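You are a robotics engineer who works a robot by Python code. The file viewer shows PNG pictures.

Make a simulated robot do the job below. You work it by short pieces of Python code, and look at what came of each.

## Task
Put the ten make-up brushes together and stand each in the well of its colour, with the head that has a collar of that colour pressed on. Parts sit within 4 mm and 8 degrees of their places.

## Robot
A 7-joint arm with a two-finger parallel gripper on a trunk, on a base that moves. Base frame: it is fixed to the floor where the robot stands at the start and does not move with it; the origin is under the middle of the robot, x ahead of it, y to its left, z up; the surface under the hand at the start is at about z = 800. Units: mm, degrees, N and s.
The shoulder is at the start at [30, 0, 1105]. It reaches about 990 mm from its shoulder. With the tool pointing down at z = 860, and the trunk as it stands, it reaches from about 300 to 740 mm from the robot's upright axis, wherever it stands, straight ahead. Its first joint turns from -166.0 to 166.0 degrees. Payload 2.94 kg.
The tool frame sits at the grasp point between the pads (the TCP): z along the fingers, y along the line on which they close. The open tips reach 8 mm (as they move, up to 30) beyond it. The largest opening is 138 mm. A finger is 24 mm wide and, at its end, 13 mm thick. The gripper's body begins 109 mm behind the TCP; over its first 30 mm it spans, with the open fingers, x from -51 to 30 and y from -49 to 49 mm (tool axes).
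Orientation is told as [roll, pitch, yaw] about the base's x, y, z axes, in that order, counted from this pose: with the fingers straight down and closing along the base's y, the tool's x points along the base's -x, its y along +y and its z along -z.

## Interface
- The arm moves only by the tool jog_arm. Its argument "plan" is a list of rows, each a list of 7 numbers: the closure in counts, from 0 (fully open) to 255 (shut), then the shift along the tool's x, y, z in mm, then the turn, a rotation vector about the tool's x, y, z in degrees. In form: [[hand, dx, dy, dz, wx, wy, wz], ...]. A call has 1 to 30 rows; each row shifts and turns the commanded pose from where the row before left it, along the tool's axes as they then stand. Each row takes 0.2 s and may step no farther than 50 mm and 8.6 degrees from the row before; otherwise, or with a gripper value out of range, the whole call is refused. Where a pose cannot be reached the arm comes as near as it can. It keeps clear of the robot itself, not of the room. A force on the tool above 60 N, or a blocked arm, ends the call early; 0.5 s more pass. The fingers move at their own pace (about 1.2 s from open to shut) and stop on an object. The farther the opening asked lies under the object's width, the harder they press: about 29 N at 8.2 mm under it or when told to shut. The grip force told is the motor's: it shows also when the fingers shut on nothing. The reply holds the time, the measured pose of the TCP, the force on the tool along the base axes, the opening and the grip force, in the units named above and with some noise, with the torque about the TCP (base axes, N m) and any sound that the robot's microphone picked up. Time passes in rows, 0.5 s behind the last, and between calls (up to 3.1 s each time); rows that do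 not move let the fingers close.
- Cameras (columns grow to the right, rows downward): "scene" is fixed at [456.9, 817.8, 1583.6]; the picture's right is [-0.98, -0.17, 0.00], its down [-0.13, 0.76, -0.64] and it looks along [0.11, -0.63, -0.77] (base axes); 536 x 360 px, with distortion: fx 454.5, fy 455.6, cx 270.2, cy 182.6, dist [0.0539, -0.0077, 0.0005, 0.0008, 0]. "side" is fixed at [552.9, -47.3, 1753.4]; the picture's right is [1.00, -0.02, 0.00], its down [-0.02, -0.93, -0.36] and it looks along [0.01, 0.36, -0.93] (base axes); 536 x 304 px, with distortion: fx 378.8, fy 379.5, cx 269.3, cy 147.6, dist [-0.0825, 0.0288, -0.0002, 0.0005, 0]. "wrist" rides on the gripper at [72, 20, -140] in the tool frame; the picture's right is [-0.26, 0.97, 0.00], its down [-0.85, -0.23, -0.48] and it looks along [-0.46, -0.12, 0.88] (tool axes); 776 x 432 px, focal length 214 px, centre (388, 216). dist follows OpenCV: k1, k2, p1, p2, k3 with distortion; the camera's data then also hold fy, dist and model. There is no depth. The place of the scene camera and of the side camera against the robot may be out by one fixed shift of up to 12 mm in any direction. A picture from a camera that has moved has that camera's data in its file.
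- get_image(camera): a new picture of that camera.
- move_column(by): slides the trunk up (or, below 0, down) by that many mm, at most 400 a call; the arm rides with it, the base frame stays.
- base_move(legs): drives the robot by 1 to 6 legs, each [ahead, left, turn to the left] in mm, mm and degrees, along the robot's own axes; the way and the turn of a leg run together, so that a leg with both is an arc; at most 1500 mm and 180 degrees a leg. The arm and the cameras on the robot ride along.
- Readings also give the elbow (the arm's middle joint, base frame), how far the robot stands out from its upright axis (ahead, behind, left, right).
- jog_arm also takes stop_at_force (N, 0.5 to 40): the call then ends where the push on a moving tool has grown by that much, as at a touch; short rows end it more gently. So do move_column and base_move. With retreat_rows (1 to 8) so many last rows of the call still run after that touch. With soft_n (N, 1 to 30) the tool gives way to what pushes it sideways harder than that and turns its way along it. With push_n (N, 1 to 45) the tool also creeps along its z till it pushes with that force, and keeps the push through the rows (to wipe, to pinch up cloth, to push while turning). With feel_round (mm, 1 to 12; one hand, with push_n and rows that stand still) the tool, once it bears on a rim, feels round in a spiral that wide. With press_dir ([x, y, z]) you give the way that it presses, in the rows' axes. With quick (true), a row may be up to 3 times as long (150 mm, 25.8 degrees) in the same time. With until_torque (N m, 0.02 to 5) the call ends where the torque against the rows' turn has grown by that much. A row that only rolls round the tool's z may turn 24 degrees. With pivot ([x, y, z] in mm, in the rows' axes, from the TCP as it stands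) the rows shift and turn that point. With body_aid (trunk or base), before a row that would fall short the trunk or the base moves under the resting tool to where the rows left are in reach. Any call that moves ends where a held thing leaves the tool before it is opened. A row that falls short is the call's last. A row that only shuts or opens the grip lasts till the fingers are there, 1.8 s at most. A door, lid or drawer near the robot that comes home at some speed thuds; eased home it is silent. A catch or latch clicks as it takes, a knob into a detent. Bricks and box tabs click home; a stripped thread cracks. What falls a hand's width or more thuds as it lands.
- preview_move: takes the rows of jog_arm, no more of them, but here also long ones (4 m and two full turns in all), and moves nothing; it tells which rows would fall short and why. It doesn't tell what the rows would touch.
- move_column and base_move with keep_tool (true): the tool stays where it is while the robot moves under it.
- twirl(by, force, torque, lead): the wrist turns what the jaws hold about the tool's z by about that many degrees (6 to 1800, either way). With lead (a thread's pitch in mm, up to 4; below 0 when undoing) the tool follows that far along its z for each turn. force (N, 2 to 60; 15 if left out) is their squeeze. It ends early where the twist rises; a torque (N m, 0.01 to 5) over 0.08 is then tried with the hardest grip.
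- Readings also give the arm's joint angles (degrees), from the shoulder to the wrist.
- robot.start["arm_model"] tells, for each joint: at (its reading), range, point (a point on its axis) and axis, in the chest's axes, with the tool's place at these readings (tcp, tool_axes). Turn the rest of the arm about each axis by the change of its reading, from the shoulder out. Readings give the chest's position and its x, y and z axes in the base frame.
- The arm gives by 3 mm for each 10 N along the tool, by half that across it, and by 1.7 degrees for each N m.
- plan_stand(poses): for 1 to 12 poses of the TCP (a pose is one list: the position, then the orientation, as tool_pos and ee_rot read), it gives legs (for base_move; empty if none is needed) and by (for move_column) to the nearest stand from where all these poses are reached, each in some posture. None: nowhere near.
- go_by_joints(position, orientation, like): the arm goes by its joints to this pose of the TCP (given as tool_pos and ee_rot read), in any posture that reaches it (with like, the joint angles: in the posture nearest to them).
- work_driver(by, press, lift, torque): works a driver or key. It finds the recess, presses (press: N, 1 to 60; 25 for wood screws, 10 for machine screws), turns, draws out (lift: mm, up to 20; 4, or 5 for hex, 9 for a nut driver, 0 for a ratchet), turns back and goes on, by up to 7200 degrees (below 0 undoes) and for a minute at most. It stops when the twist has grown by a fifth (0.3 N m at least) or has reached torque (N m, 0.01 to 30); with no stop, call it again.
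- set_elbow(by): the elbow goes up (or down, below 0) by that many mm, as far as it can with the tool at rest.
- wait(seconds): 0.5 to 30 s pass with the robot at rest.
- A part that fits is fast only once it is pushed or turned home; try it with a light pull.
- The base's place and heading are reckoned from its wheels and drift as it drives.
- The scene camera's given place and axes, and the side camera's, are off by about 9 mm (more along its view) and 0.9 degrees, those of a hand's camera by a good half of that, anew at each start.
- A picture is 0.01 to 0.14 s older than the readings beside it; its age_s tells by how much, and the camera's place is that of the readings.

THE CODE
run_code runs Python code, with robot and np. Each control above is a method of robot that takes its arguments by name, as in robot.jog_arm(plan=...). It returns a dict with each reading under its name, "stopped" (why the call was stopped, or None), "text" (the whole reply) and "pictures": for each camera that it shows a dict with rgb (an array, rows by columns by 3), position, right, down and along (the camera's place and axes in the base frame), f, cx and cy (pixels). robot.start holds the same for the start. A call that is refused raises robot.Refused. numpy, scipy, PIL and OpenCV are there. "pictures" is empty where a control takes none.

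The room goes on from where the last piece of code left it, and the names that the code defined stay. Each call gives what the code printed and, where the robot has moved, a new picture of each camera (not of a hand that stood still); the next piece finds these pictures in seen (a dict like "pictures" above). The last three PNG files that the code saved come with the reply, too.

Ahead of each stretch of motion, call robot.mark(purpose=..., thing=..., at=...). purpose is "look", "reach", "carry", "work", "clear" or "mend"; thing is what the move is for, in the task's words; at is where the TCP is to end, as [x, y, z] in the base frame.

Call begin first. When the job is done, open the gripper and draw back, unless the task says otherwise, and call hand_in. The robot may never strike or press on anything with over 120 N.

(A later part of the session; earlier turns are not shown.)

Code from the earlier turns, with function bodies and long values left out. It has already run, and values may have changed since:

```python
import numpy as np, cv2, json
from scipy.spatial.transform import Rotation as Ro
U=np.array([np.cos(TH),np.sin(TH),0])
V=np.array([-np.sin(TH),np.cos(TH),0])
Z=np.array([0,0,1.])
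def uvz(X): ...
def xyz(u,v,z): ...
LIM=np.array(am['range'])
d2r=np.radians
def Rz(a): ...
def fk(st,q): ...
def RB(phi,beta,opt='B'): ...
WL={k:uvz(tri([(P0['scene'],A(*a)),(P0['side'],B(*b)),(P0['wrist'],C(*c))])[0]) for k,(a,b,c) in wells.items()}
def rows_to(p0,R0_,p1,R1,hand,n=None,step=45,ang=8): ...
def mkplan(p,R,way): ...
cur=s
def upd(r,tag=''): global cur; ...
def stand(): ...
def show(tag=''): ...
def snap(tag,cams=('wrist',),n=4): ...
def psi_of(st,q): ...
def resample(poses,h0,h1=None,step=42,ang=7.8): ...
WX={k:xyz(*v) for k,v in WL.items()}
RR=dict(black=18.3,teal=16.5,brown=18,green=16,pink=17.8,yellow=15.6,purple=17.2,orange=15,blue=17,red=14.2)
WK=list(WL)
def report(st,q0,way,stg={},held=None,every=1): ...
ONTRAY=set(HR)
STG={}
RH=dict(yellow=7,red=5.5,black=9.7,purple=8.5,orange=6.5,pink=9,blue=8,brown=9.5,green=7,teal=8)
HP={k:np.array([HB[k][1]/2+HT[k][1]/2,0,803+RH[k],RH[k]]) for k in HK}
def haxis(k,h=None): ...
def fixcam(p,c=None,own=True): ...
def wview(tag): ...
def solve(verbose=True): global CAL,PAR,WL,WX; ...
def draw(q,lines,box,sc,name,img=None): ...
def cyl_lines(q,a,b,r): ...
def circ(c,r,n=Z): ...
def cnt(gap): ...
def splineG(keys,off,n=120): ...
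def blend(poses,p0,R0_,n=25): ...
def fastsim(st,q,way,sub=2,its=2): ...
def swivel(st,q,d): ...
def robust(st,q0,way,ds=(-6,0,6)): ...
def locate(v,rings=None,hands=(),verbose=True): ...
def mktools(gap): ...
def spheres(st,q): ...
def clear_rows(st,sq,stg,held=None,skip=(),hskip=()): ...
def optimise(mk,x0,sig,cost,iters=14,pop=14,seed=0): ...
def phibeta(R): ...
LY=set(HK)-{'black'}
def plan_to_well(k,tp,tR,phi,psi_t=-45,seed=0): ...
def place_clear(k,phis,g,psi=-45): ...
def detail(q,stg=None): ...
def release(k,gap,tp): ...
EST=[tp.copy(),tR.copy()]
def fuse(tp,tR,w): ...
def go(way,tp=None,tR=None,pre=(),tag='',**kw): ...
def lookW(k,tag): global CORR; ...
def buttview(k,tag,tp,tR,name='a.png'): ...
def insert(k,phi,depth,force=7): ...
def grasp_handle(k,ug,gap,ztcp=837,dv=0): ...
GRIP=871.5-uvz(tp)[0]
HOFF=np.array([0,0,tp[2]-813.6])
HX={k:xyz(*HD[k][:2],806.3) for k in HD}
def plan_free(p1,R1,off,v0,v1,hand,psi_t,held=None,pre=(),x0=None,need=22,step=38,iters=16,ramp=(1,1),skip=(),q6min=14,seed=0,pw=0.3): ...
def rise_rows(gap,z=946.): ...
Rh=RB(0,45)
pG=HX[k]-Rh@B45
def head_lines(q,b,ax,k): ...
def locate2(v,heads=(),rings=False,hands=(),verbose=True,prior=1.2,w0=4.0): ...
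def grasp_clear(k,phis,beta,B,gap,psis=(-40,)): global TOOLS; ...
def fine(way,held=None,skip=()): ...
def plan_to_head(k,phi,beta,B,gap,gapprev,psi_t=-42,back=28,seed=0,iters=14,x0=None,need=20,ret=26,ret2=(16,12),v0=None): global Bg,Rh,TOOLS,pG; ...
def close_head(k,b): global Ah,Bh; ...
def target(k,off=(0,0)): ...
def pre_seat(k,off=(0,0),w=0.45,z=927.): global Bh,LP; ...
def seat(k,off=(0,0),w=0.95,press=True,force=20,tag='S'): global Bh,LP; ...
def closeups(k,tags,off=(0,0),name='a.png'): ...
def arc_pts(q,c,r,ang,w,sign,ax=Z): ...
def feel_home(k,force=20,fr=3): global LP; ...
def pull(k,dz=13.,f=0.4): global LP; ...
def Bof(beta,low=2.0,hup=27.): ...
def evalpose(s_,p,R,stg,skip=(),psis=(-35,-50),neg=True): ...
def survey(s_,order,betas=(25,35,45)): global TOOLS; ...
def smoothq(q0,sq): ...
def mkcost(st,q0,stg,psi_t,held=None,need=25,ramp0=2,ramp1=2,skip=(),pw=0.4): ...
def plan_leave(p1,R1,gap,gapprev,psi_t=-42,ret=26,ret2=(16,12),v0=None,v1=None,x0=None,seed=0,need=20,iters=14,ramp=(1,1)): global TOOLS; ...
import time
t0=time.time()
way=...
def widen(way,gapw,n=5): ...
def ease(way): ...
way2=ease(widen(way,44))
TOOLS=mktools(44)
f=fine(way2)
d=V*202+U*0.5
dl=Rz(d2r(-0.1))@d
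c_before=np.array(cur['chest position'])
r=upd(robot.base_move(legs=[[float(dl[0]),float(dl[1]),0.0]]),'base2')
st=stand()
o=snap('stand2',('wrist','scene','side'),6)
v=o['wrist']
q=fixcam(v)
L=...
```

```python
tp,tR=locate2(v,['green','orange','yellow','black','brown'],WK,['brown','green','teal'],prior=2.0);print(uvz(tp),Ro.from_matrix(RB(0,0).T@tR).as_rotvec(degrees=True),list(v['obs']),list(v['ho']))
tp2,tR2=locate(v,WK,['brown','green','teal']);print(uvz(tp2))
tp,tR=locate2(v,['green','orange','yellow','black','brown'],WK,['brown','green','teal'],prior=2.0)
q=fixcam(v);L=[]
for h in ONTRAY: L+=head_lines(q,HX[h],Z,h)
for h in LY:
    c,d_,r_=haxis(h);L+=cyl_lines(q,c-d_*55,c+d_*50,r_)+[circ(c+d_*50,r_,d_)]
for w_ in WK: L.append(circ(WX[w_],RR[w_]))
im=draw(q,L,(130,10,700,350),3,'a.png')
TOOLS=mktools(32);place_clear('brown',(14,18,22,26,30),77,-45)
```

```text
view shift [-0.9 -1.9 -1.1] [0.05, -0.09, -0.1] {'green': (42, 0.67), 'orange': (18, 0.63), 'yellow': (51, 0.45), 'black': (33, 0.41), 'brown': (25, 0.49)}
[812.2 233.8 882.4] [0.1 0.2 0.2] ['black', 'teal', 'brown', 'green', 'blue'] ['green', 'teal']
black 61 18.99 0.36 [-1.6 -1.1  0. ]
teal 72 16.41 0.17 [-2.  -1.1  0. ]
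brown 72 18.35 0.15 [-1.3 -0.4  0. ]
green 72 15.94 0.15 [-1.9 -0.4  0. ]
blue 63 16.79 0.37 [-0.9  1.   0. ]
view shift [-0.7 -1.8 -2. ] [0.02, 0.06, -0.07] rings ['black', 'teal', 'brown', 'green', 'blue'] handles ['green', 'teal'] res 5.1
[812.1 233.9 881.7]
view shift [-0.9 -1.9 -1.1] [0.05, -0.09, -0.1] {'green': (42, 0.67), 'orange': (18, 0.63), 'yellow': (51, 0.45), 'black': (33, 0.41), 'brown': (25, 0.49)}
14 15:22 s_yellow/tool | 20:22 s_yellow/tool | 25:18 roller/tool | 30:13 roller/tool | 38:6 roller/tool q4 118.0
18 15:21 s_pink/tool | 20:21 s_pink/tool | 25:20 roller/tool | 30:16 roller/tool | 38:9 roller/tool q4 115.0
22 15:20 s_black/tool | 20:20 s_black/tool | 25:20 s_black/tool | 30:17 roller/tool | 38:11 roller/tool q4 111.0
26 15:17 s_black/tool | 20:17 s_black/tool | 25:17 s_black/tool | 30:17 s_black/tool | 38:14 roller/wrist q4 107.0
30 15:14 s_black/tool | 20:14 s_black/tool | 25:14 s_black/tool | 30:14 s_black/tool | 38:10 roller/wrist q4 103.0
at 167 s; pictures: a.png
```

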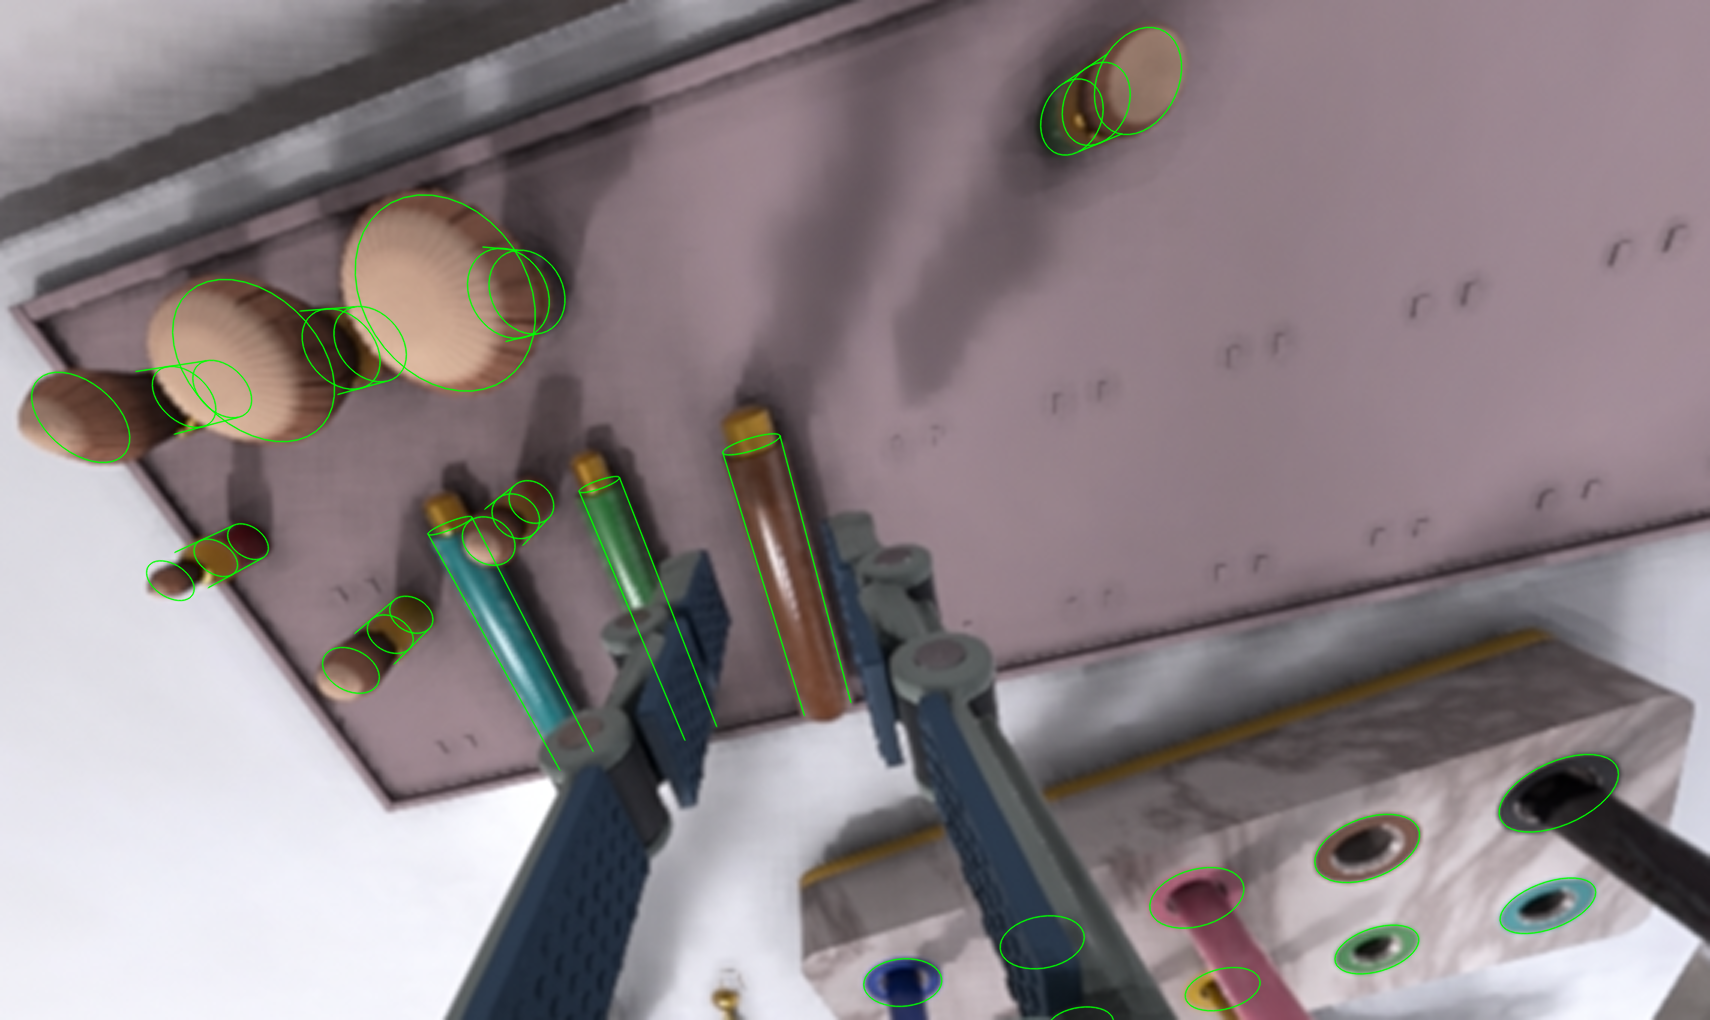

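```python
EST[0],EST[1]=tp.copy(),tR.copy();EST[0]=EST[0]+Z*0.8
k='brown';res=grasp_handle('brown',817,32,838.5)
place_clear('brown',(18,22,26),GRIP,-45)
```

```text
down uvz [816.3 234.2 839.3] rpy [-0.3, 0.0, -170.1] F [0.4, 0.0, -0.2] M [0.01, 0.02, -0.01] gap 31.6 0.1 q [6.8, 81.4, 62.5, 34.9, 117.9, -82.0, 14.1] stop None t 169.1
grip uvz [816.2 234.4 839.3] rpy [-0.3, 0.0, -170.1] F [-0.7, 0.8, 0.2] M [0.0, -0.02, 0.01] gap 19.9 26.3 q [6.8, 81.4, 62.5, 34.9, 117.9, -82.0, 14.1] stop None t 169.9
view shift [-0.6 -4.8  0.8] [-0.0, 0.02, 0.0] rings [] handles ['green', 'teal'] res 2.8
tcp [816.7 232.6 839.7] g 81.7 handle at tool z 24.5 [ 0.1 -0.   0.1]
   meas-est [-0.3 -1.7  1.2] [ 0.1  0.  -0.1]
18 15:21 s_pink/tool | 20:21 s_pink/tool | 25:21 s_pink/tool | 30:20 roller/tool | 38:13 roller/tool q4 115.0
22 15:20 s_black/tool | 20:20 s_black/tool | 25:20 s_black/tool | 30:20 roller/tool | 38:13 roller/tool q4 112.0
26 15:18 s_black/tool | 20:18 s_black/tool | 25:18 s_black/tool | 30:18 s_black/tool | 38:18 s_black/tool q4 108.0
at 170 s; pictures: scene, wrist, side, a.png
```

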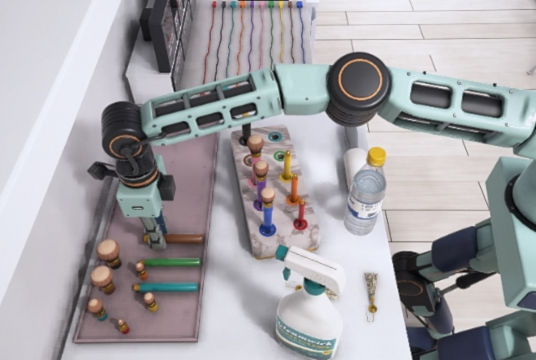

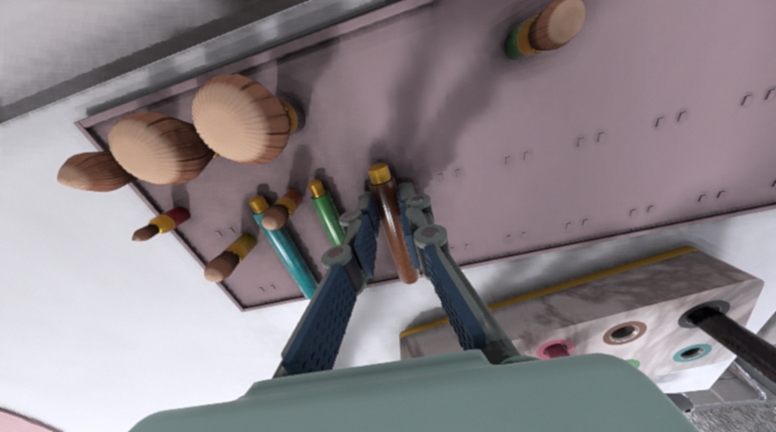

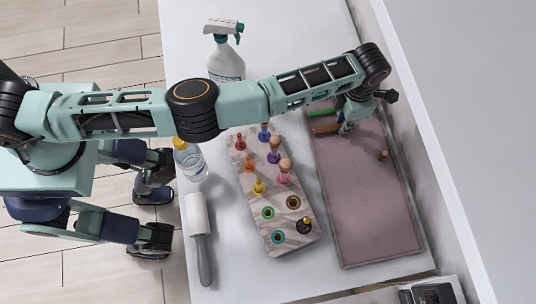

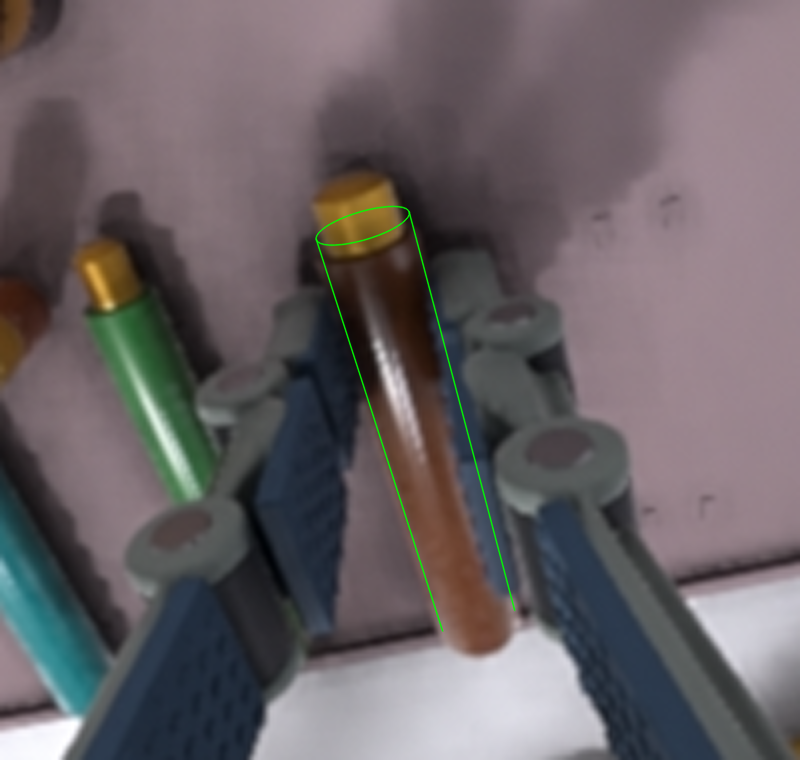

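```python
def refine_grip(k,heads):
    global HOFF,GRIP
    v=wview('C'+k);tp,tR=locate2(v,heads,WK,(),prior=2.0);g=uvz(tp)[0]-735;HOFF=np.array([0,0,tp[2]-HP[k][2]]);GRIP=g;r_=RH[k];print(uvz(tp),'g',g,HOFF,list(v['obs']));fuse(tp,tR,0.7)
    q=fixcam(v);a=tp+tR@(HOFF+[-g,0,0]);b=tp+tR@(HOFF+[105-g,0,0]);L=cyl_lines(q,a,b,r_)+[circ(b,r_,tR[:,0]),circ(a+tR[:,0]*3.5,r_-.2,tR[:,0])]
    for h in LY:
        c,d_,r2=haxis(h);L+=cyl_lines(q,c-d_*55,c+d_*50,r2)+[circ(c+d_*50,r2,d_)]
    draw(q,L,(230,120,490,310),5,'a.png')
refine_grip('brown',['green','orange','yellow','black','brown','red'])
TOOLS=mktools(20);way=plan_to_well('brown',*EST,24,-42)
held=np.array([(x,0,HOFF[2],RH[k]) for x in np.linspace(-GRIP+RH[k],112-GRIP,12)]);f=fine(way,held);print(robust(st,np.array(cur['joint angles']),way,(-2,0,2)))
```

```text
view shift [-0.7 -2.  -0.5] [0.16, -0.22, -0.07] {'green': (15, 0.26), 'orange': (30, 0.4), 'yellow': (42, 0.37), 'black': (29, 0.41), 'brown': (7, 0.37), 'red': (46, 0.45)}
[817.3 235.9 838.1] g 82.29111610908603 [ 0.   0.  22.9] ['black', 'brown']
   meas-est [ 0.5  2.6 -1.1] [ 0.2 -0.2 -0.1]
cost 67.5 [ -9.2 -13.7   9.5   4.5   6.8 -43.4  -4.5  18.9  -0.1]
0 [813.4 234.9 872.8] w [ 801.  234. 1145.] [ 11.  76.  63.  44. 118. -80.  18.] psi -61 dq 10.0 36 tray/tool (31.3, 'tray') err 0.0
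2 [785.6 211.7 921.8] w [ 714.  210. 1184.] [ 28.  64.  67.  76. 114. -63.  29.] psi -56 dq 14.0 55 cab/fore (65.3, 'tray') err 0.0
4 [755.2 179.1 948.2] w [ 627.  171. 1188.] [ 44.  56.  69.  97. 106. -45.  37.] psi -52 dq 10.0 66 s_purple/tool (59.4, 'holder') err 0.0
6 [728.4 138.2 965.3] w [ 553.  115. 1172.] [ 58.  52.  71. 111.  93. -27.  42.] psi -49 dq 9.0 48 s_pink/tool (44.5, 's_pink') err 0.0
8 [705.1  87.6 977.1] w [ 495.   38. 1143.] [ 72.  55.  71. 116.  84. -10.  37.] psi -51 dq 8.0 24 s_pink/tool (38.8, 's_pink') err 0.0
10 [680.7  53.5 980.3] w [ 448.  -24. 1098.] [ 79.  57.  64. 117.  82.  11.  28.] psi -49 dq 7.0 26 s_pink/tool (43.7, 's_black') err 0.0
12 [651.8  44.6 967.5] w [ 405.  -53. 1028.] [ 86.  68.  61. 117.  77.  23.  18.] psi -56 dq 6.0 24 s_pink/tool (33.9, 'holder') err 0.0
14 [619.9  40.8 938.6] w [371. -70. 939.] [ 89.  80.  55. 114.  68.  37.  14.] psi -60 dq 7.0 23 s_pink/tool (8.3, 'holder') err 0.0
[(0.6, 'H:tray', 0.0, 'smooth'), (2.7, 'tray', 0.0, 'tool', 'smooth'), (6.6, 'H:table', 0.0, 'smooth'), (8.3, 'H:holder', 15.0, 'raw'), (8.7, 'table', 0.0, 'tool', 'smooth'), (22.9, 's_black', 14.6, 'tool', 'raw'), (23.1, 's_pink', 10.4, 'tool', 'smooth')]
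[(22, -112, -29, 124, 83), (9, -62, 36, 118, 65), (9, -69, 31, 120, 58)]
at 170 s; pictures: a.png
```

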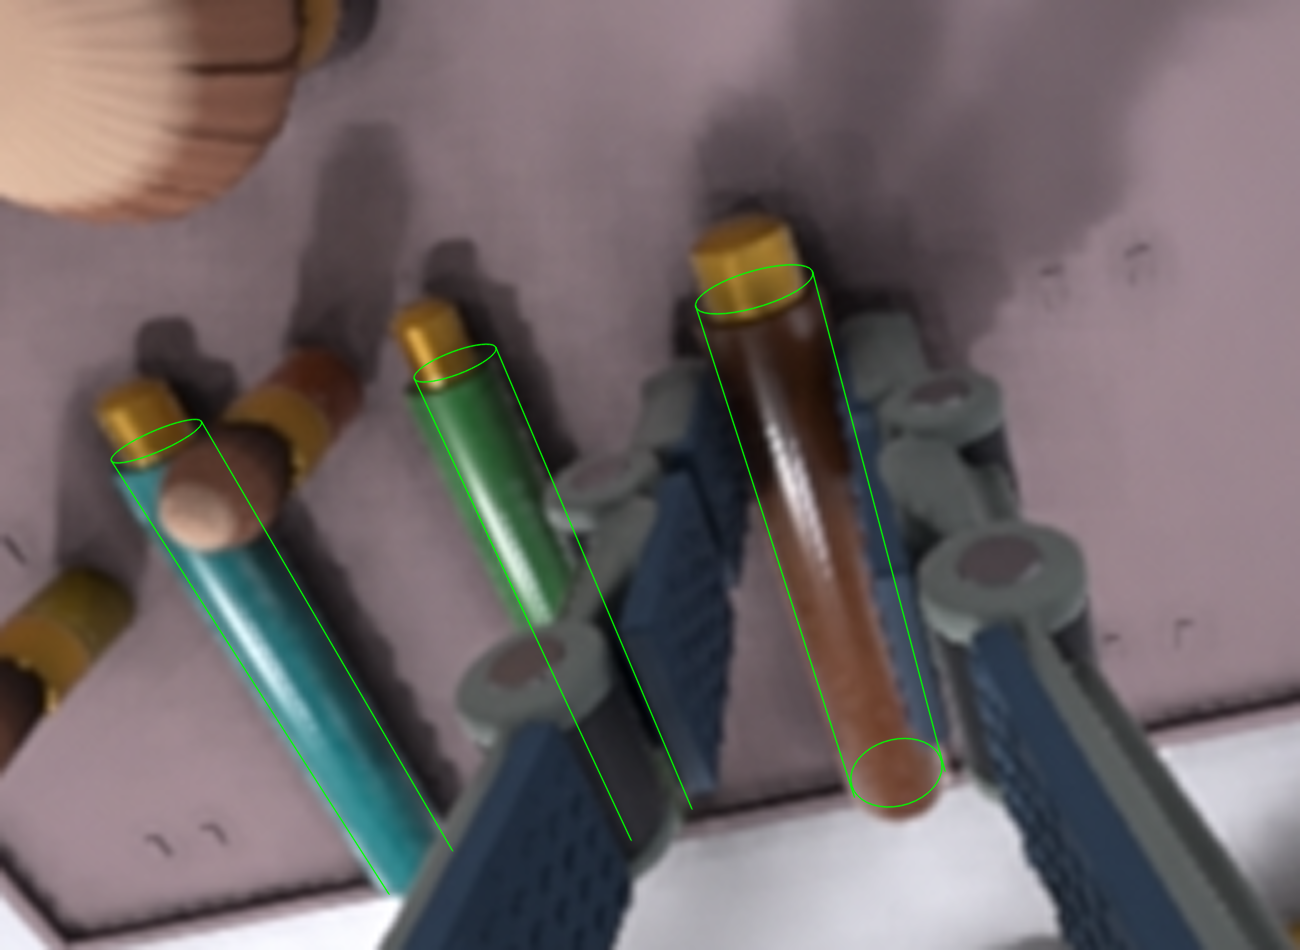

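```python
GRIP+=1.7
def plan_to_well(k,tp,tR,phi,psi_t=-45,seed=0,x0=None,iters=16,pw=0.4):
    q0=np.array(cur['joint angles']);g0=uvz(tp+tR@HOFF);w=WL[k];g=GRIP;ph0,b0=phibeta(tR)
    def mk(x):
        a=g0[:2]+(w[:2]-g0[:2])*0.28+x[0:2];c=g0[:2]+(w[:2]-g0[:2])*0.72+x[4:6]
        keys=[(*g0,ph0,b0),(g0[0]-2,g0[1],g0[2]+30,ph0,b0+2),(*a,925+x[2],x[3],32+x[9]),(*c,975+x[6],x[7],66+x[10]),(*w[:2],w[2]+g+14+max(x[8],0),phi,88),(*w[:2],w[2]+g+12,phi,90)]
        if x[8]<8: keys.pop(4)
        return resample(blend(splineG(keys,HOFF,70),tp,tR,15),cnt(max(0,2*RH[k]-10)),step=36,ang=6.8)
    held=np.array([(x,0,HOFF[2],RH[k]) for x in np.linspace(-g+RH[k],112-g,8)])
    b_=optimise(mk,x0,[12,12,10,8,10,12,10,8,10,5,5],mkcost(st,q0,STG,psi_t,held,need=20,ramp0=1,ramp1=1,pw=pw),seed=seed,iters=iters);way=mk(b_[1])
    print('cost',round(b_[0],1),b_[1],len(way),robust(st,q0,way,(-4,-2,0,2,4)));return b_[0],way,b_[1]
cands=[plan_to_well('brown',*EST,24,-48,seed=s_,x0=x0) for s_,x0 in((1,[0,-15,10,15,0,-35,-5,30,0,0,0]),(2,[0,-15,10,-15,0,-35,-5,0,0,0,0]),(3,[10,-25,10,25,10,-35,-5,45,0,0,0]))]
```

```text
cost 63.8 [ -5.9 -15.8   4.6   8.   -3.8 -46.8   2.   23.6  -8.9   5.9   5.6] 15 [(25, -112, -29, 124, 82), (30, -112, -29, 124, 83), (25, -78, 25, 118, 44), (9, -60, 37, 120, 67), (10, -67, 32, 122, 60)]
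cost 63.4 [ 14.4 -66.6  -1.4  -5.8   9.6 -43.9 -12.8  18.3  -7.6  -2.7  -3.4] 16 [(20, -112, -29, 124, 82), (24, -112, -29, 124, 83), (9, -59, 38, 118, 69), (8, -66, 33, 120, 62), (9, -71, 29, 122, 55)]
cost 88.0 [  5.7 -52.3  -4.9  19.1 -10.  -33.2  -8.5  47.8   0.1   0.2  27.7] 20 [(11, -109, -23, 147, 105), (11, -109, -23, 147, 107), (11, -109, -23, 147, 110), (11, -109, -23, 147, 112), (11, -109, -23, 147, 114)]
at 170 s; pictures: none, as the robot has not moved
```

```python
cands=[plan_to_well('brown',*EST,24,-55,seed=s_,x0=x0,pw=1.3,iters=18) for s_,x0 in((1,[14,-66,-1,-6,10,-44,-13,18,-7,-3,-3]),(2,[0,-30,0,-5,0,-45,-10,10,0,5,8]))]
```

```text
cost 63.3 [  5.6 -94.4   0.6   2.6  14.  -58.4 -18.6  19.2 -31.    9.4  -2.6] 15 [(28, -112, -29, 124, 79), (30, -112, -29, 124, 79), (10, -57, 40, 118, 71), (11, -64, 34, 120, 64), (15, -71, 29, 122, 56)]
cost 63.2 [ -7.8 -65.9   3.5   3.6  10.9 -53.1 -19.9  18.8   7.7  -2.3   2.5] 15 [(18, -112, -29, 124, 86), (20, -112, -29, 124, 87), (19, -112, -29, 124, 88), (9, -62, 36, 120, 66), (9, -61, 37, 122, 67)]
at 170 s; pictures: none, as the robot has not moved
```

```python
_mkcost1=mkcost
def mkcost(st,q0,stg,psi_t,held=None,need=25,ramp0=2,ramp1=2,skip=(),pw=0.4):
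    qa,qb=swivel(st,q0,-SPREAD),swivel(st,q0,SPREAD)
    def cost(way):
        if len(way)>28: return 1e4+len(way)
        c=0
        for i,q1 in enumerate((q0,qa,qb)):
            sq=fastsim(st,q1,way,SUB,2 if SUB>1 else 3);dq=np.abs(np.diff(np.vstack([q1,sq]),axis=0))[:,[0,2,4,6]].max()
            c+=(max(dq,11)+pw*abs(psi_of(st,sq[-1])-psi_t)+2*max(0,np.abs(sq[:,4]).max()-156)+2*max(0,np.abs(sq[:,5]).max()-108)+2*max(0,sq[:,3].max()-144)+2*max(0,np.abs(sq[:,6]).max()-160)+5*np.linalg.norm(fk(st,sq[-1])[0]-way[-1][0]))/3
            if i==0:
                n=len(sq);Q,t=smoothq(q0,sq);m=(t>0.4)&(t<n-0.1);Q=Q[m];t=t[m]
                d,dh=clear_rows(st,Q,stg,held,skip);nd=need*np.minimum(1,np.minimum((t+0.3)/(ramp0+1),(n-t+0.3)/(ramp1+1)))
                c+=3*np.maximum(0,nd-d).max()+(3*np.maximum(0,nd-dh).max() if dh is not None else 0)
        P=np.array([w_[0] for w_ in way]);return c+1.2*len(way)+0.06*np.linalg.norm(np.diff(P,axis=0),axis=1).sum()+0.12*np.linalg.norm(np.diff(P,2,axis=0),axis=1).sum()
    return cost
SUB=2;SPREAD=3;t0=time.time()
cands=[plan_to_well('brown',*EST,24,-55,seed=s_,x0=x0,pw=1.0,iters=14) for s_,x0 in((1,[14,-66,-1,-12,10,-44,-13,8,-7,-3,-3]),(2,[0,-40,0,-15,0,-45,-10,0,0,5,8]))];print(time.time()-t0)
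```

```text
cost 63.2 [ 19.  -66.3 -16.8  -4.2  17.4 -49.2 -12.9  12.4  -2.4  -3.3 -12.1] 15 [(26, -112, -29, 124, 87), (10, -63, 35, 116, 65), (10, -65, 33, 118, 62), (10, -64, 34, 120, 64), (9, -57, 40, 122, 71)]
cost 73.0 [ 19.1 -44.9   3.  -17.2  -1.3 -51.1  -2.   20.8   3.5  -4.7  -0.7] 18 [(30, -112, -29, 124, 79), (9, -58, 39, 116, 70), (8, -68, 32, 118, 60), (8, -74, 27, 120, 52), (10, -77, 25, 122, 46)]
57.70354199409485
at 170 s; pictures: none, as the robot has not moved
```

```python
def run_handle_carry(k,way,depth=38):
    q0=np.array(cur['joint angles']);held=np.array([(x,0,HOFF[2],RH[k]) for x in np.linspace(-GRIP+RH[k],112-GRIP,12)])
    sq=report(st,q0,way,STG,held,2);f=fine(way,held);bad=[a for a in f if a[0]<12 and a[2]>0.9 and not(a[1]=='H:holder' and a[2]>len(way)-1)]
    if bad or abs(psi_of(st,sq[-1]))>80: print('CHECK',bad);return
    robot.mark(purpose='carry',thing=k+' brush handle',at=[float(a) for a in way[-1][0]-Z*(12+depth)])
    r=go(way,tag='H'+k);tp,tR=lookW(k,'H'+k);buttview(k,'H'+k,tp,tR,'b.png')
run_handle_carry('brown',cands[0][1])
```

```text
0 [813.1 234.1 874. ] w [ 799.  234. 1146.] [ 12.  76.  63.  45. 118. -79.  19.] psi -60 dq 10.0 37 tray/tool (31.9, 'tray') err 0.0
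2 [796.  175.1 907.8] w [ 721.  178. 1169.] [ 30.  66.  65.  73. 113. -61.  30.] psi -56 dq 12.0 67 cab/fore (49.8, 'tray') err 0.0
4 [774.2 115.4 929.9] w [ 641.  125. 1167.] [ 44.  58.  65.  92. 104. -43.  40.] psi -51 dq 9.0 43 s_pink/tool (54.7, 'holder') err 0.0
6 [735.5  74.6 959.4] w [ 557.   67. 1164.] [ 61.  54.  68. 106.  95. -26.  39.] psi -49 dq 8.0 43 s_pink/tool (41.7, 'holder') err 0.0
8 [696.3  50.4 975.5] w [ 487.    9. 1145.] [ 76.  58.  73. 114.  94. -14.  24.] psi -55 dq 9.0 35 s_pink/tool (38.2, 's_black') err 0.0
10 [665.3  45.6 971.6] w [ 431.  -24. 1091.] [ 86.  66.  72. 119.  81.   1.  22.] psi -60 dq 7.0 26 s_pink/tool (33.3, 's_black') err 0.0
12 [639.6  42.5 961.4] w [ 392.  -52. 1024.] [ 90.  73.  65. 119.  72.  18.  19.] psi -62 dq 8.0 25 s_pink/tool (26.1, 'holder') err 0.0
14 [619.9  40.8 940.3] w [371. -70. 940.] [ 91.  83.  58. 114.  63.  34.  16.] psi -65 dq 8.0 23 s_pink/tool (8.3, 'holder') err 0.0
[(0.6, 'H:tray', 0.0, 'smooth'), (2.7, 'tray', 0.0, 'tool', 'smooth'), (6.6, 'H:table', 0.0, 'smooth'), (8.3, 'H:holder', 15.0, 'raw'), (8.7, 'table', 0.0, 'tool', 'smooth'), (22.8, 's_pink', 15.0, 'tool', 'raw'), (24.7, 's_black', 15.4, 'tool', 'smooth')]
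Hbrown uvz [620.2  39.  944.6] rpy [-35.7, 89.3, 178.6] F [-0.1, 0.4, -1.0] M [-0.02, 0.0, 0.0] gap 19.9 26.5 q [104.0, 118.4, 82.7, 114.2, 138.2, -24.2, -75.6] stop None t 173.4
rings ['brown', 'green'] shift [0.6 0.1 0. ]
butt model [640.6  48.6 860.9] well [640.8  50.1 844.3] axis [  0.7  -0.1 100. ]
wrist dir [-0.5  0.9  0. ] [4.9, 0.7, 0.6, 2.0] [0.2, 0.4, 0.8, 1.0, 0.4, -0.1, -0.1, -0.1, 0.3, 0.2, 0.1]
scene dir [ 1.   0.1 -0. ] [] [-1.1, -0.9, -0.6, -1.1, -1.3]
in-hand correction [0. 0. 0.]
   meas-est [ 0.5 -1.7  4.7] [0.1 0.4 0.3]
at 173 s; pictures: scene, wrist, side, a.png, b.png
```

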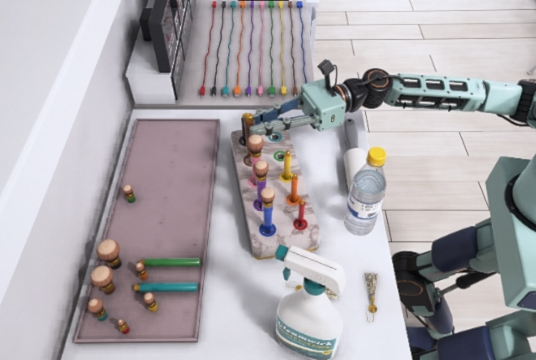

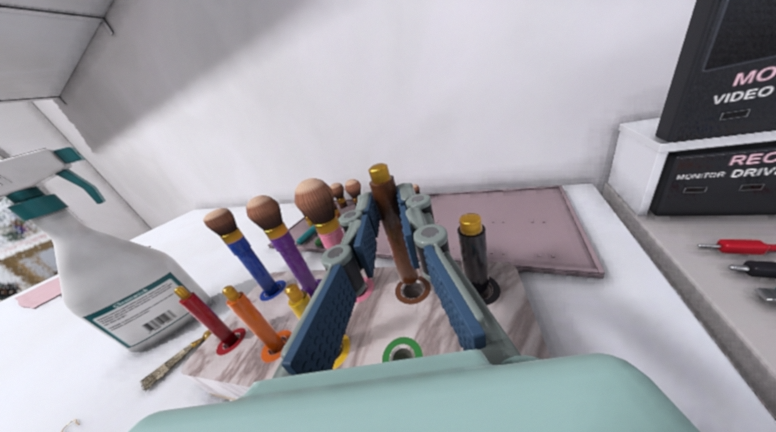

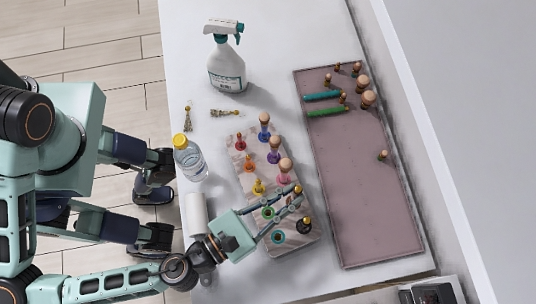

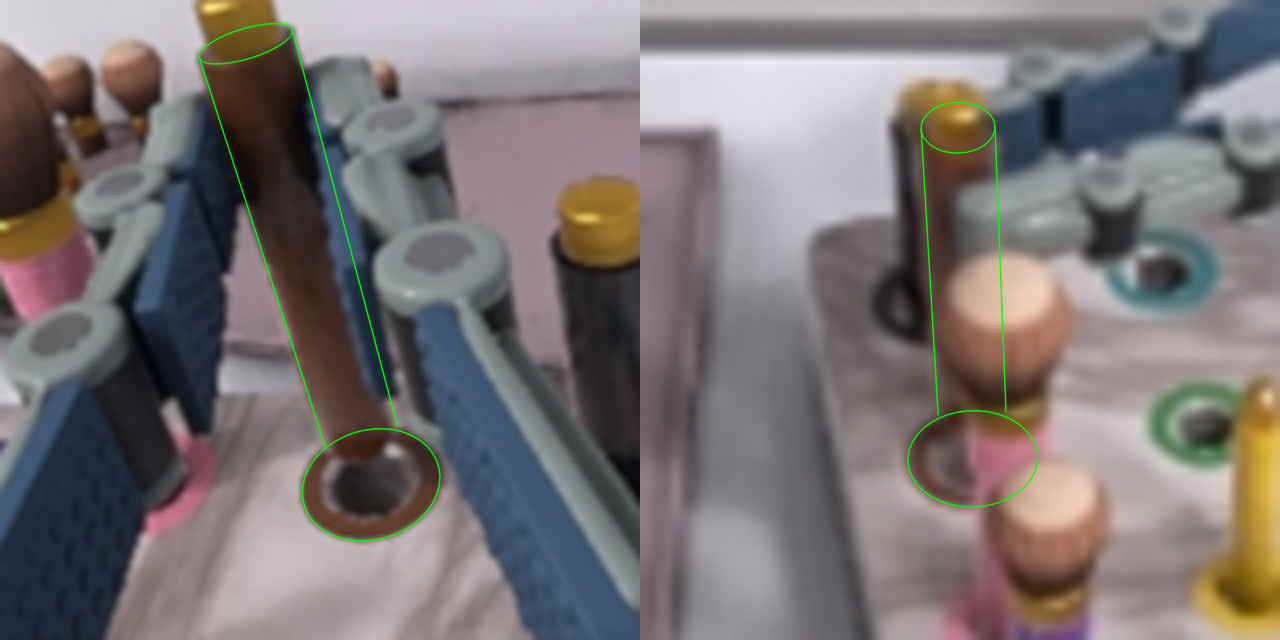

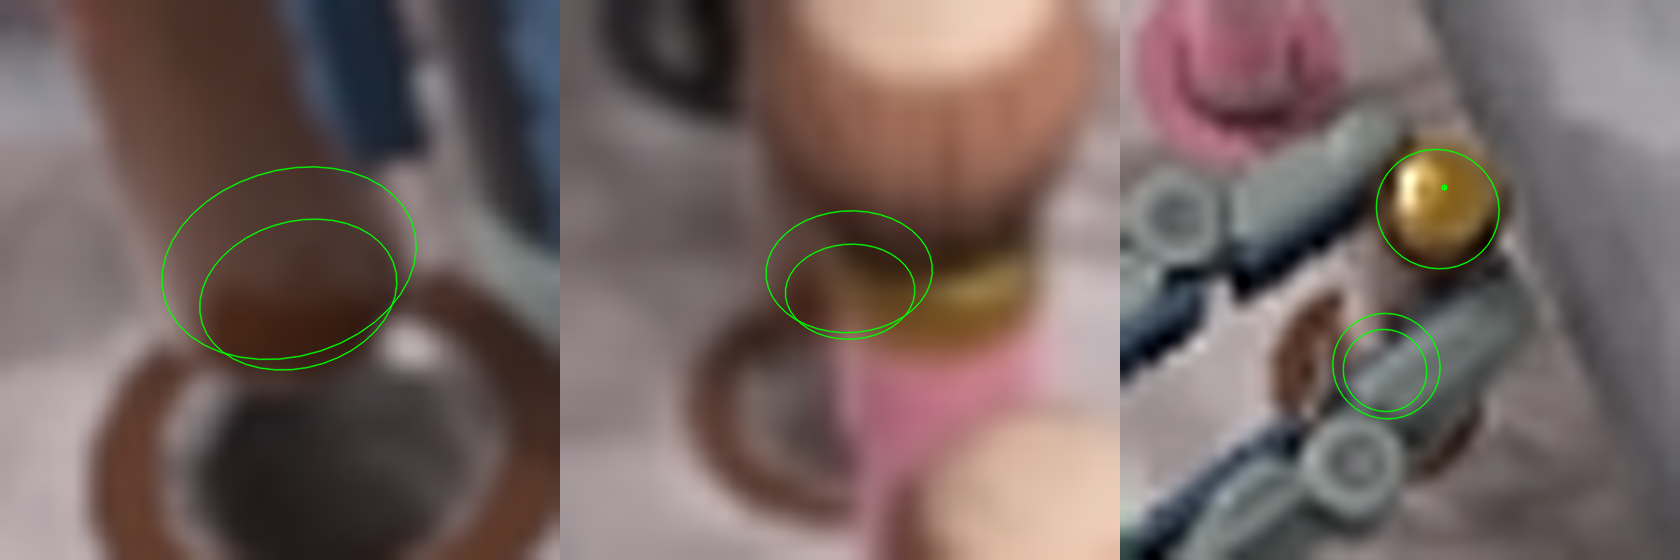

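```python
q0=np.array(cur['joint angles']);print('psi',psi_of(st,q0),'elbow',uvz(np.array(cur['elbow'])),detail(q0))
Rw=RB(24,90);bo=HOFF+[-GRIP,0,0]
way=[(np.r_[WX[k][:2],z]-Rw@bo,Rw,0) for z in np.linspace(854,806,7)]
LIM0=LIM.copy();LIM[1,1]=118.5
sq=report(st,q0,way,STG,None,2);P,r_,nm=spheres(st,sq[-1]);print([(n,uvz(p).round().tolist()) for p,n in zip(P,nm) if n!='tool'])
print(robot.preview_move(plan=mkplan(EST[0],EST[1],way))['text']); print(robot.start['arm_model'])
```

```text
psi -110.82636904799024 elbow [ 23.4 -48.5 928.6] [(23.4, 's_pink', 'tool'), (25.4, 's_black', 'tool'), (40.6, 's_yellow', 'tool'), (57.8, 'holder', 'tool')]
0 [619.9  40.8 938. ] w [371. -71. 939.] [104. 118.  82. 114. 140. -24. -78.] psi -110 dq 3.0 24 s_black/tool  err 1.3
2 [619.9  40.8 922. ] w [371. -71. 923.] [104. 118.  79. 113. 144. -24. -84.] psi -109 dq 3.0 23 s_black/tool  err 1.4
4 [619.9  40.8 906. ] w [371. -71. 908.] [104. 118.  77. 111. 149. -24. -90.] psi -108 dq 3.0 23 s_black/tool  err 1.6
6 [619.9  40.8 890. ] w [371. -71. 892.] [104. 118.  75. 110. 153. -24. -96.] psi -107 dq 3.0 10 roller/wrist  err 1.9
[('wrist', [371.0, -73.0, 907.0]), ('wrist', [370.0, -70.0, 877.0]), ('fore', [311.0, -72.0, 894.0]), ('fore', [272.0, -72.0, 896.0]), ('fore', [234.0, -72.0, 898.0]), ('fore', [195.0, -73.0, 900.0]), ('fore', [157.0, -73.0, 902.0]), ('fore', [118.0, -73.0, 903.0]), ('fore', [80.0, -73.0, 905.0]), ('fore', [41.0, -73.0, 907.0]), ('elbow', [22.0, -44.0, 926.0]), ('upper', [83.0, 174.0, 1058.0]), ('upper', [62.0, 126.0, 1029.0]), ('upper', [40.0, 78.0, 1000.0]), ('upper', [19.0, 29.0, 972.0]), ('upper', [-3.0, -19.0, 943.0])]
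every row is in reach
{'at': [-37.4, 5.46, 17.97, 99.39, -1.75, 75.42, 55.73], 'range': [[-164.0, 164.0], [-84.0, 118.0], [-147.0, 147.0], [2.0, 147.0], [-164.0, 164.0], [-115.0, 115.0], [-172.0, 172.0]], 'point': [[30.0, 0.0, -140.0], [30.0, 0.0, 0.0], [38.2, 6.2, 107.5], [76.5, 48.9, 355.3], [143.3, 145.0, 360.2], [273.0, 335.3, 300.3], [273.0, 335.3, 230.3]], 'axis': [[0.0, 0.0, -1.0], [-0.6074, 0.7944, 0.0], [0.0756, 0.0578, 0.9955], [-0.8217, 0.5692, 0.0293], [0.545, 0.7998, -0.2517], [-0.8264, 0.5631, -0.0002], [0.0001, -0.0001, -1.0]], 'slides': [False, False, False, False, False, False, False], 'tcp': [273.0, 335.3, 28.3], 'tool_axes': [[-1.0, 0.0001, -0.0001], [0.0001, 1.0, -0.0001], [0.0001, -0.0001, -1.0]]}
at 173 s; pictures: scene, wrist, side
```

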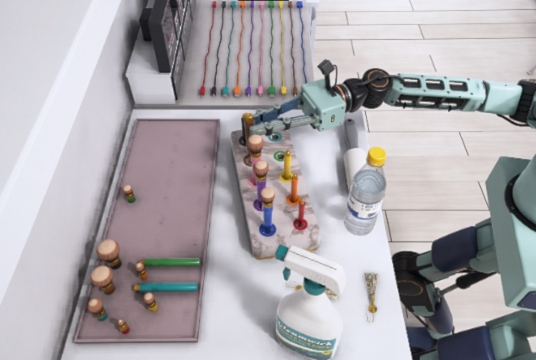

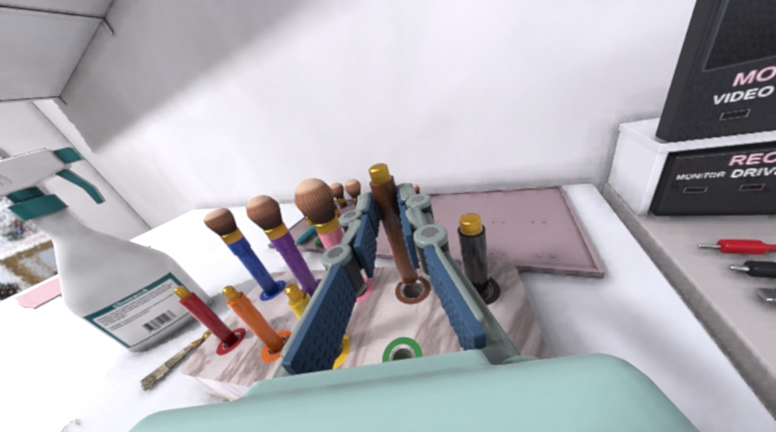

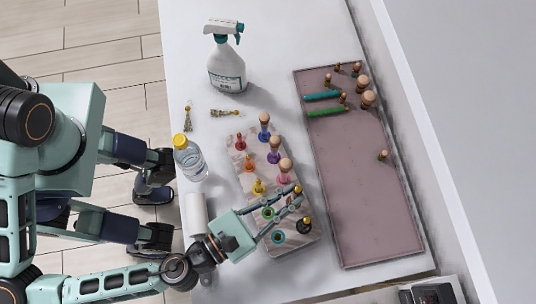

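```python
LIM[:]=LIM0;CORR=xyz(-0.5,0,0);GRIP+=1.0
r,zb=insert('brown',24,34)
```

```text
ins uvz [618.7  41.3 896.3] rpy [-14.0, 89.7, -159.7] F [-0.7, -0.2, 0.9] M [0.0, -0.02, 0.0] gap 19.9 26.4 q [104.0, 118.1, 75.7, 110.4, 153.5, -23.7, -95.1] stop None t 175.7
butt [640.5  50.4 811.1] well [640.8  50.1 844.3]
   meas-est [-0.6  0.2  0.8] [-0.   0.1  0.3]
at 176 s; pictures: scene, wrist, side, a.png
```

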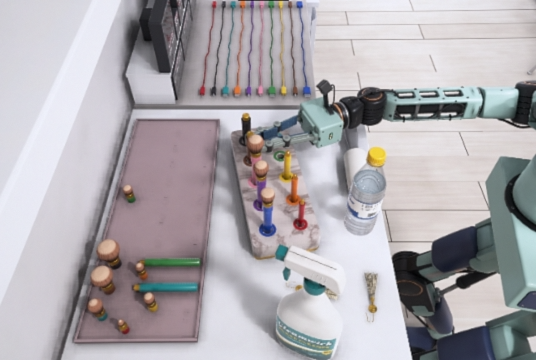

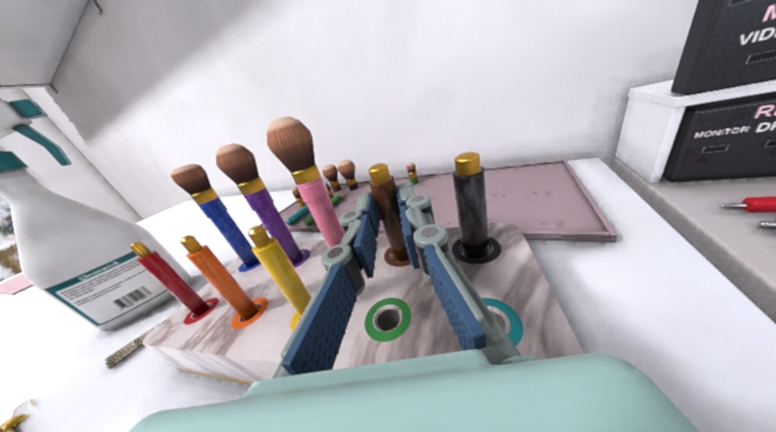

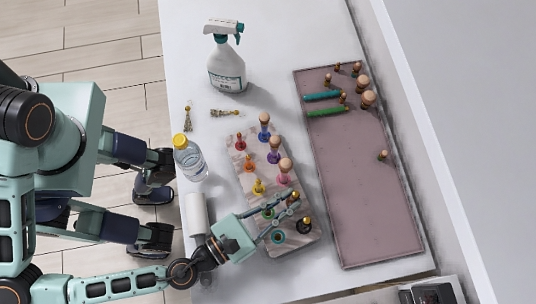

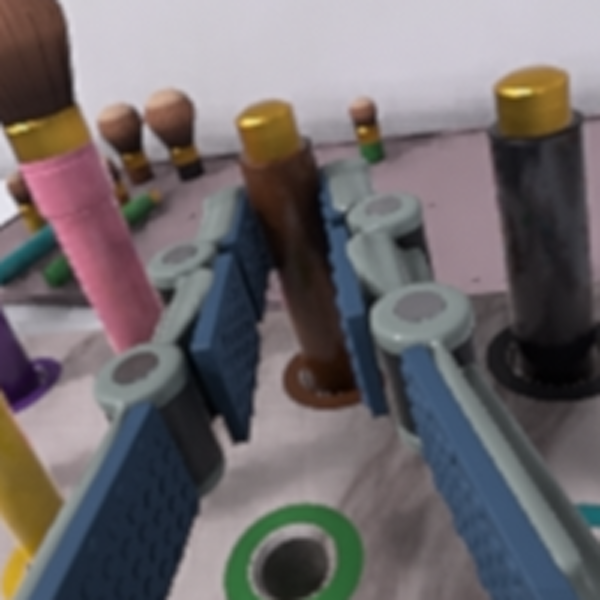

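```python
tp,tR=release('brown',30,EST[0]);fuse(tp,tR,0.5)
grasp_clear('yellow',(0,6,12,18),35,Bof(35),27,(-45,))
SUB=1;SPREAD=2
def plan_level_to_head(k,phi,beta,gap,gapprev,psi_t=-45,x0=None,seed=0,iters=14,pw=0.4,back=28):
    global TOOLS,Rh,pG,Bg
    TOOLS=mktools(max(gap,gapprev));Rh=RB(phi,beta);Bg=Bof(beta);pG=HX[k]-Rh@Bg
    pre=rise_rows(gapprev,946.)
    way,info=plan_free(pG-Rh[:,2]*back,Rh,np.array([0,0,25.]),Z*18,-Rh[:,2]*14+Z*6,cnt(gap),psi_t,pre=pre,x0=x0 or [20,-40,60,0,-20,70,0,0,0,0,0],need=20,ramp=(1,2),seed=seed,iters=iters,pw=pw)
    print([uvz(p+R@[0,0,29]).round().tolist() for p,R,h in way]);fine(way);return way,info
way,info=plan_level_to_head('yellow',10,35,27,30)
```

```text
open uvz [620.5  42.6 896.1] rpy [-7.9, 89.9, -153.6] F [0.3, -0.5, 0.1] M [0.02, -0.01, 0.02] gap 28.9 0.1 q [104.0, 118.1, 75.7, 110.6, 153.4, -23.5, -95.1] stop None t 176.3
[]
   meas-est [-0.6  0.9  1. ] [-0.   0.1  0.2]
0 psi -45 q [  12.   63.   52.   94. -104.   41.  -96.] [(1.9, 'tray', 'tool'), (3.7, 'spray', 'wrist'), (7.9, 'table', 'tool'), (29.0, 'h_red', 'tool')]
6 psi -45 q [  14.   63.   52.   95. -103.   37. -103.] [(1.9, 'tray', 'tool'), (7.9, 'table', 'tool'), (14.3, 'spray', 'wrist'), (31.3, 'h_red', 'tool')]
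12 psi -45 q [  16.   63.   52.   95. -101.   32. -111.] [(1.9, 'tray', 'tool'), (7.9, 'table', 'tool'), (28.7, 'spray', 'wrist'), (32.7, 'h_orange', 'tool')]
18 psi -45 q [  18.   63.   52.   95.  -97.   28. -122.] [(1.9, 'tray', 'tool'), (7.9, 'table', 'tool'), (33.3, 'h_orange', 'tool'), (36.5, 'h_red', 'tool')]
cost 100.6 [ 16.8 -82.   69.7  14.9 -31.8  50.5   7.1  -0.7  -9.4   0.    0.2]
0 [619.7  41.4 921.2] w [372. -70. 922.] [104. 115.  77. 113. 154. -22. -93.] psi -105 dq 3.0 6 s_brown/tool  err 0.0
3 [648.1  47.5 995.9] w [ 391.  -34. 1031.] [ 97.  93.  79. 122. 163.  -1. -77.] psi -87 dq 11.0 22 s_pink/tool  err 0.0
6 [ 695.2   95.4 1005.4] w [ 456.   47. 1126.] [ 76.  52.  69. 124. 164.  13. -34.] psi -48 dq 15.0 39 s_pink/tool  err 0.2
9 [727.6 197.7 975.8] w [ 533.  157. 1162.] [ 38.  31.  42. 117. 164.   4.  -7.] psi -20 dq 14.0 51 s_pink/tool  err 0.0
12 [751.7 298.6 934.7] w [ 583.  266. 1146.] [  0.  32.  14. 109. 164.  -1.   7.] psi -8 dq 11.0 47 s_blue/tool  err 0.0
15 [776.1 369.2 862.3] w [ 622.  342. 1085.] [-19.  43.   1.  99. 164.  -2.  15.] psi -1 dq 5.0 7 h_yellow/tool  err 0.0
16 [(14, -1, -2, 164, 150), (14, -1, -2, 164, 154), (14, -1, -2, 164, 159)] [ 6. 12. 17. 21. 31. 38. 39. 40. 44. 51. 48. 46. 47. 53. 21.  7.] 
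[[646.0, 53.0, 921.0], [646.0, 53.0, 946.0], [654.0, 54.0, 978.0], [676.0, 56.0, 992.0], [696.0, 61.0, 1000.0], [710.0, 73.0, 1000.0], [721.0, 101.0, 993.0], [731.0, 134.0, 981.0], [740.0, 168.0, 969.0], [748.0, 202.0, 956.0], [756.0, 235.0, 942.0], [763.0, 269.0, 927.0], [770.0, 302.0, 912.0], [776.0, 334.0, 895.0], [782.0, 362.0, 872.0], [793.0, 372.0, 839.0]]
[(5.2, 's_brown', 0.0, 'tool', 'raw'), (6.6, 'h_yellow', 15.9, 'tool', 'raw'), (11.4, 'spray', 17.5, 'wrist', 'smooth'), (14.8, 'roller', 0.0, 'wrist', 'smooth'), (15.8, 's_pink', 2.0, 'tool', 'raw'), (19.3, 's_black', 1.8, 'tool', 'smooth'), (24.8, 'tray', 16.0, 'tool', 'raw'), (25.2, 'holder', 0.0, 'tool', 'raw')]
at 176 s; pictures: scene, wrist, side, b.png
```

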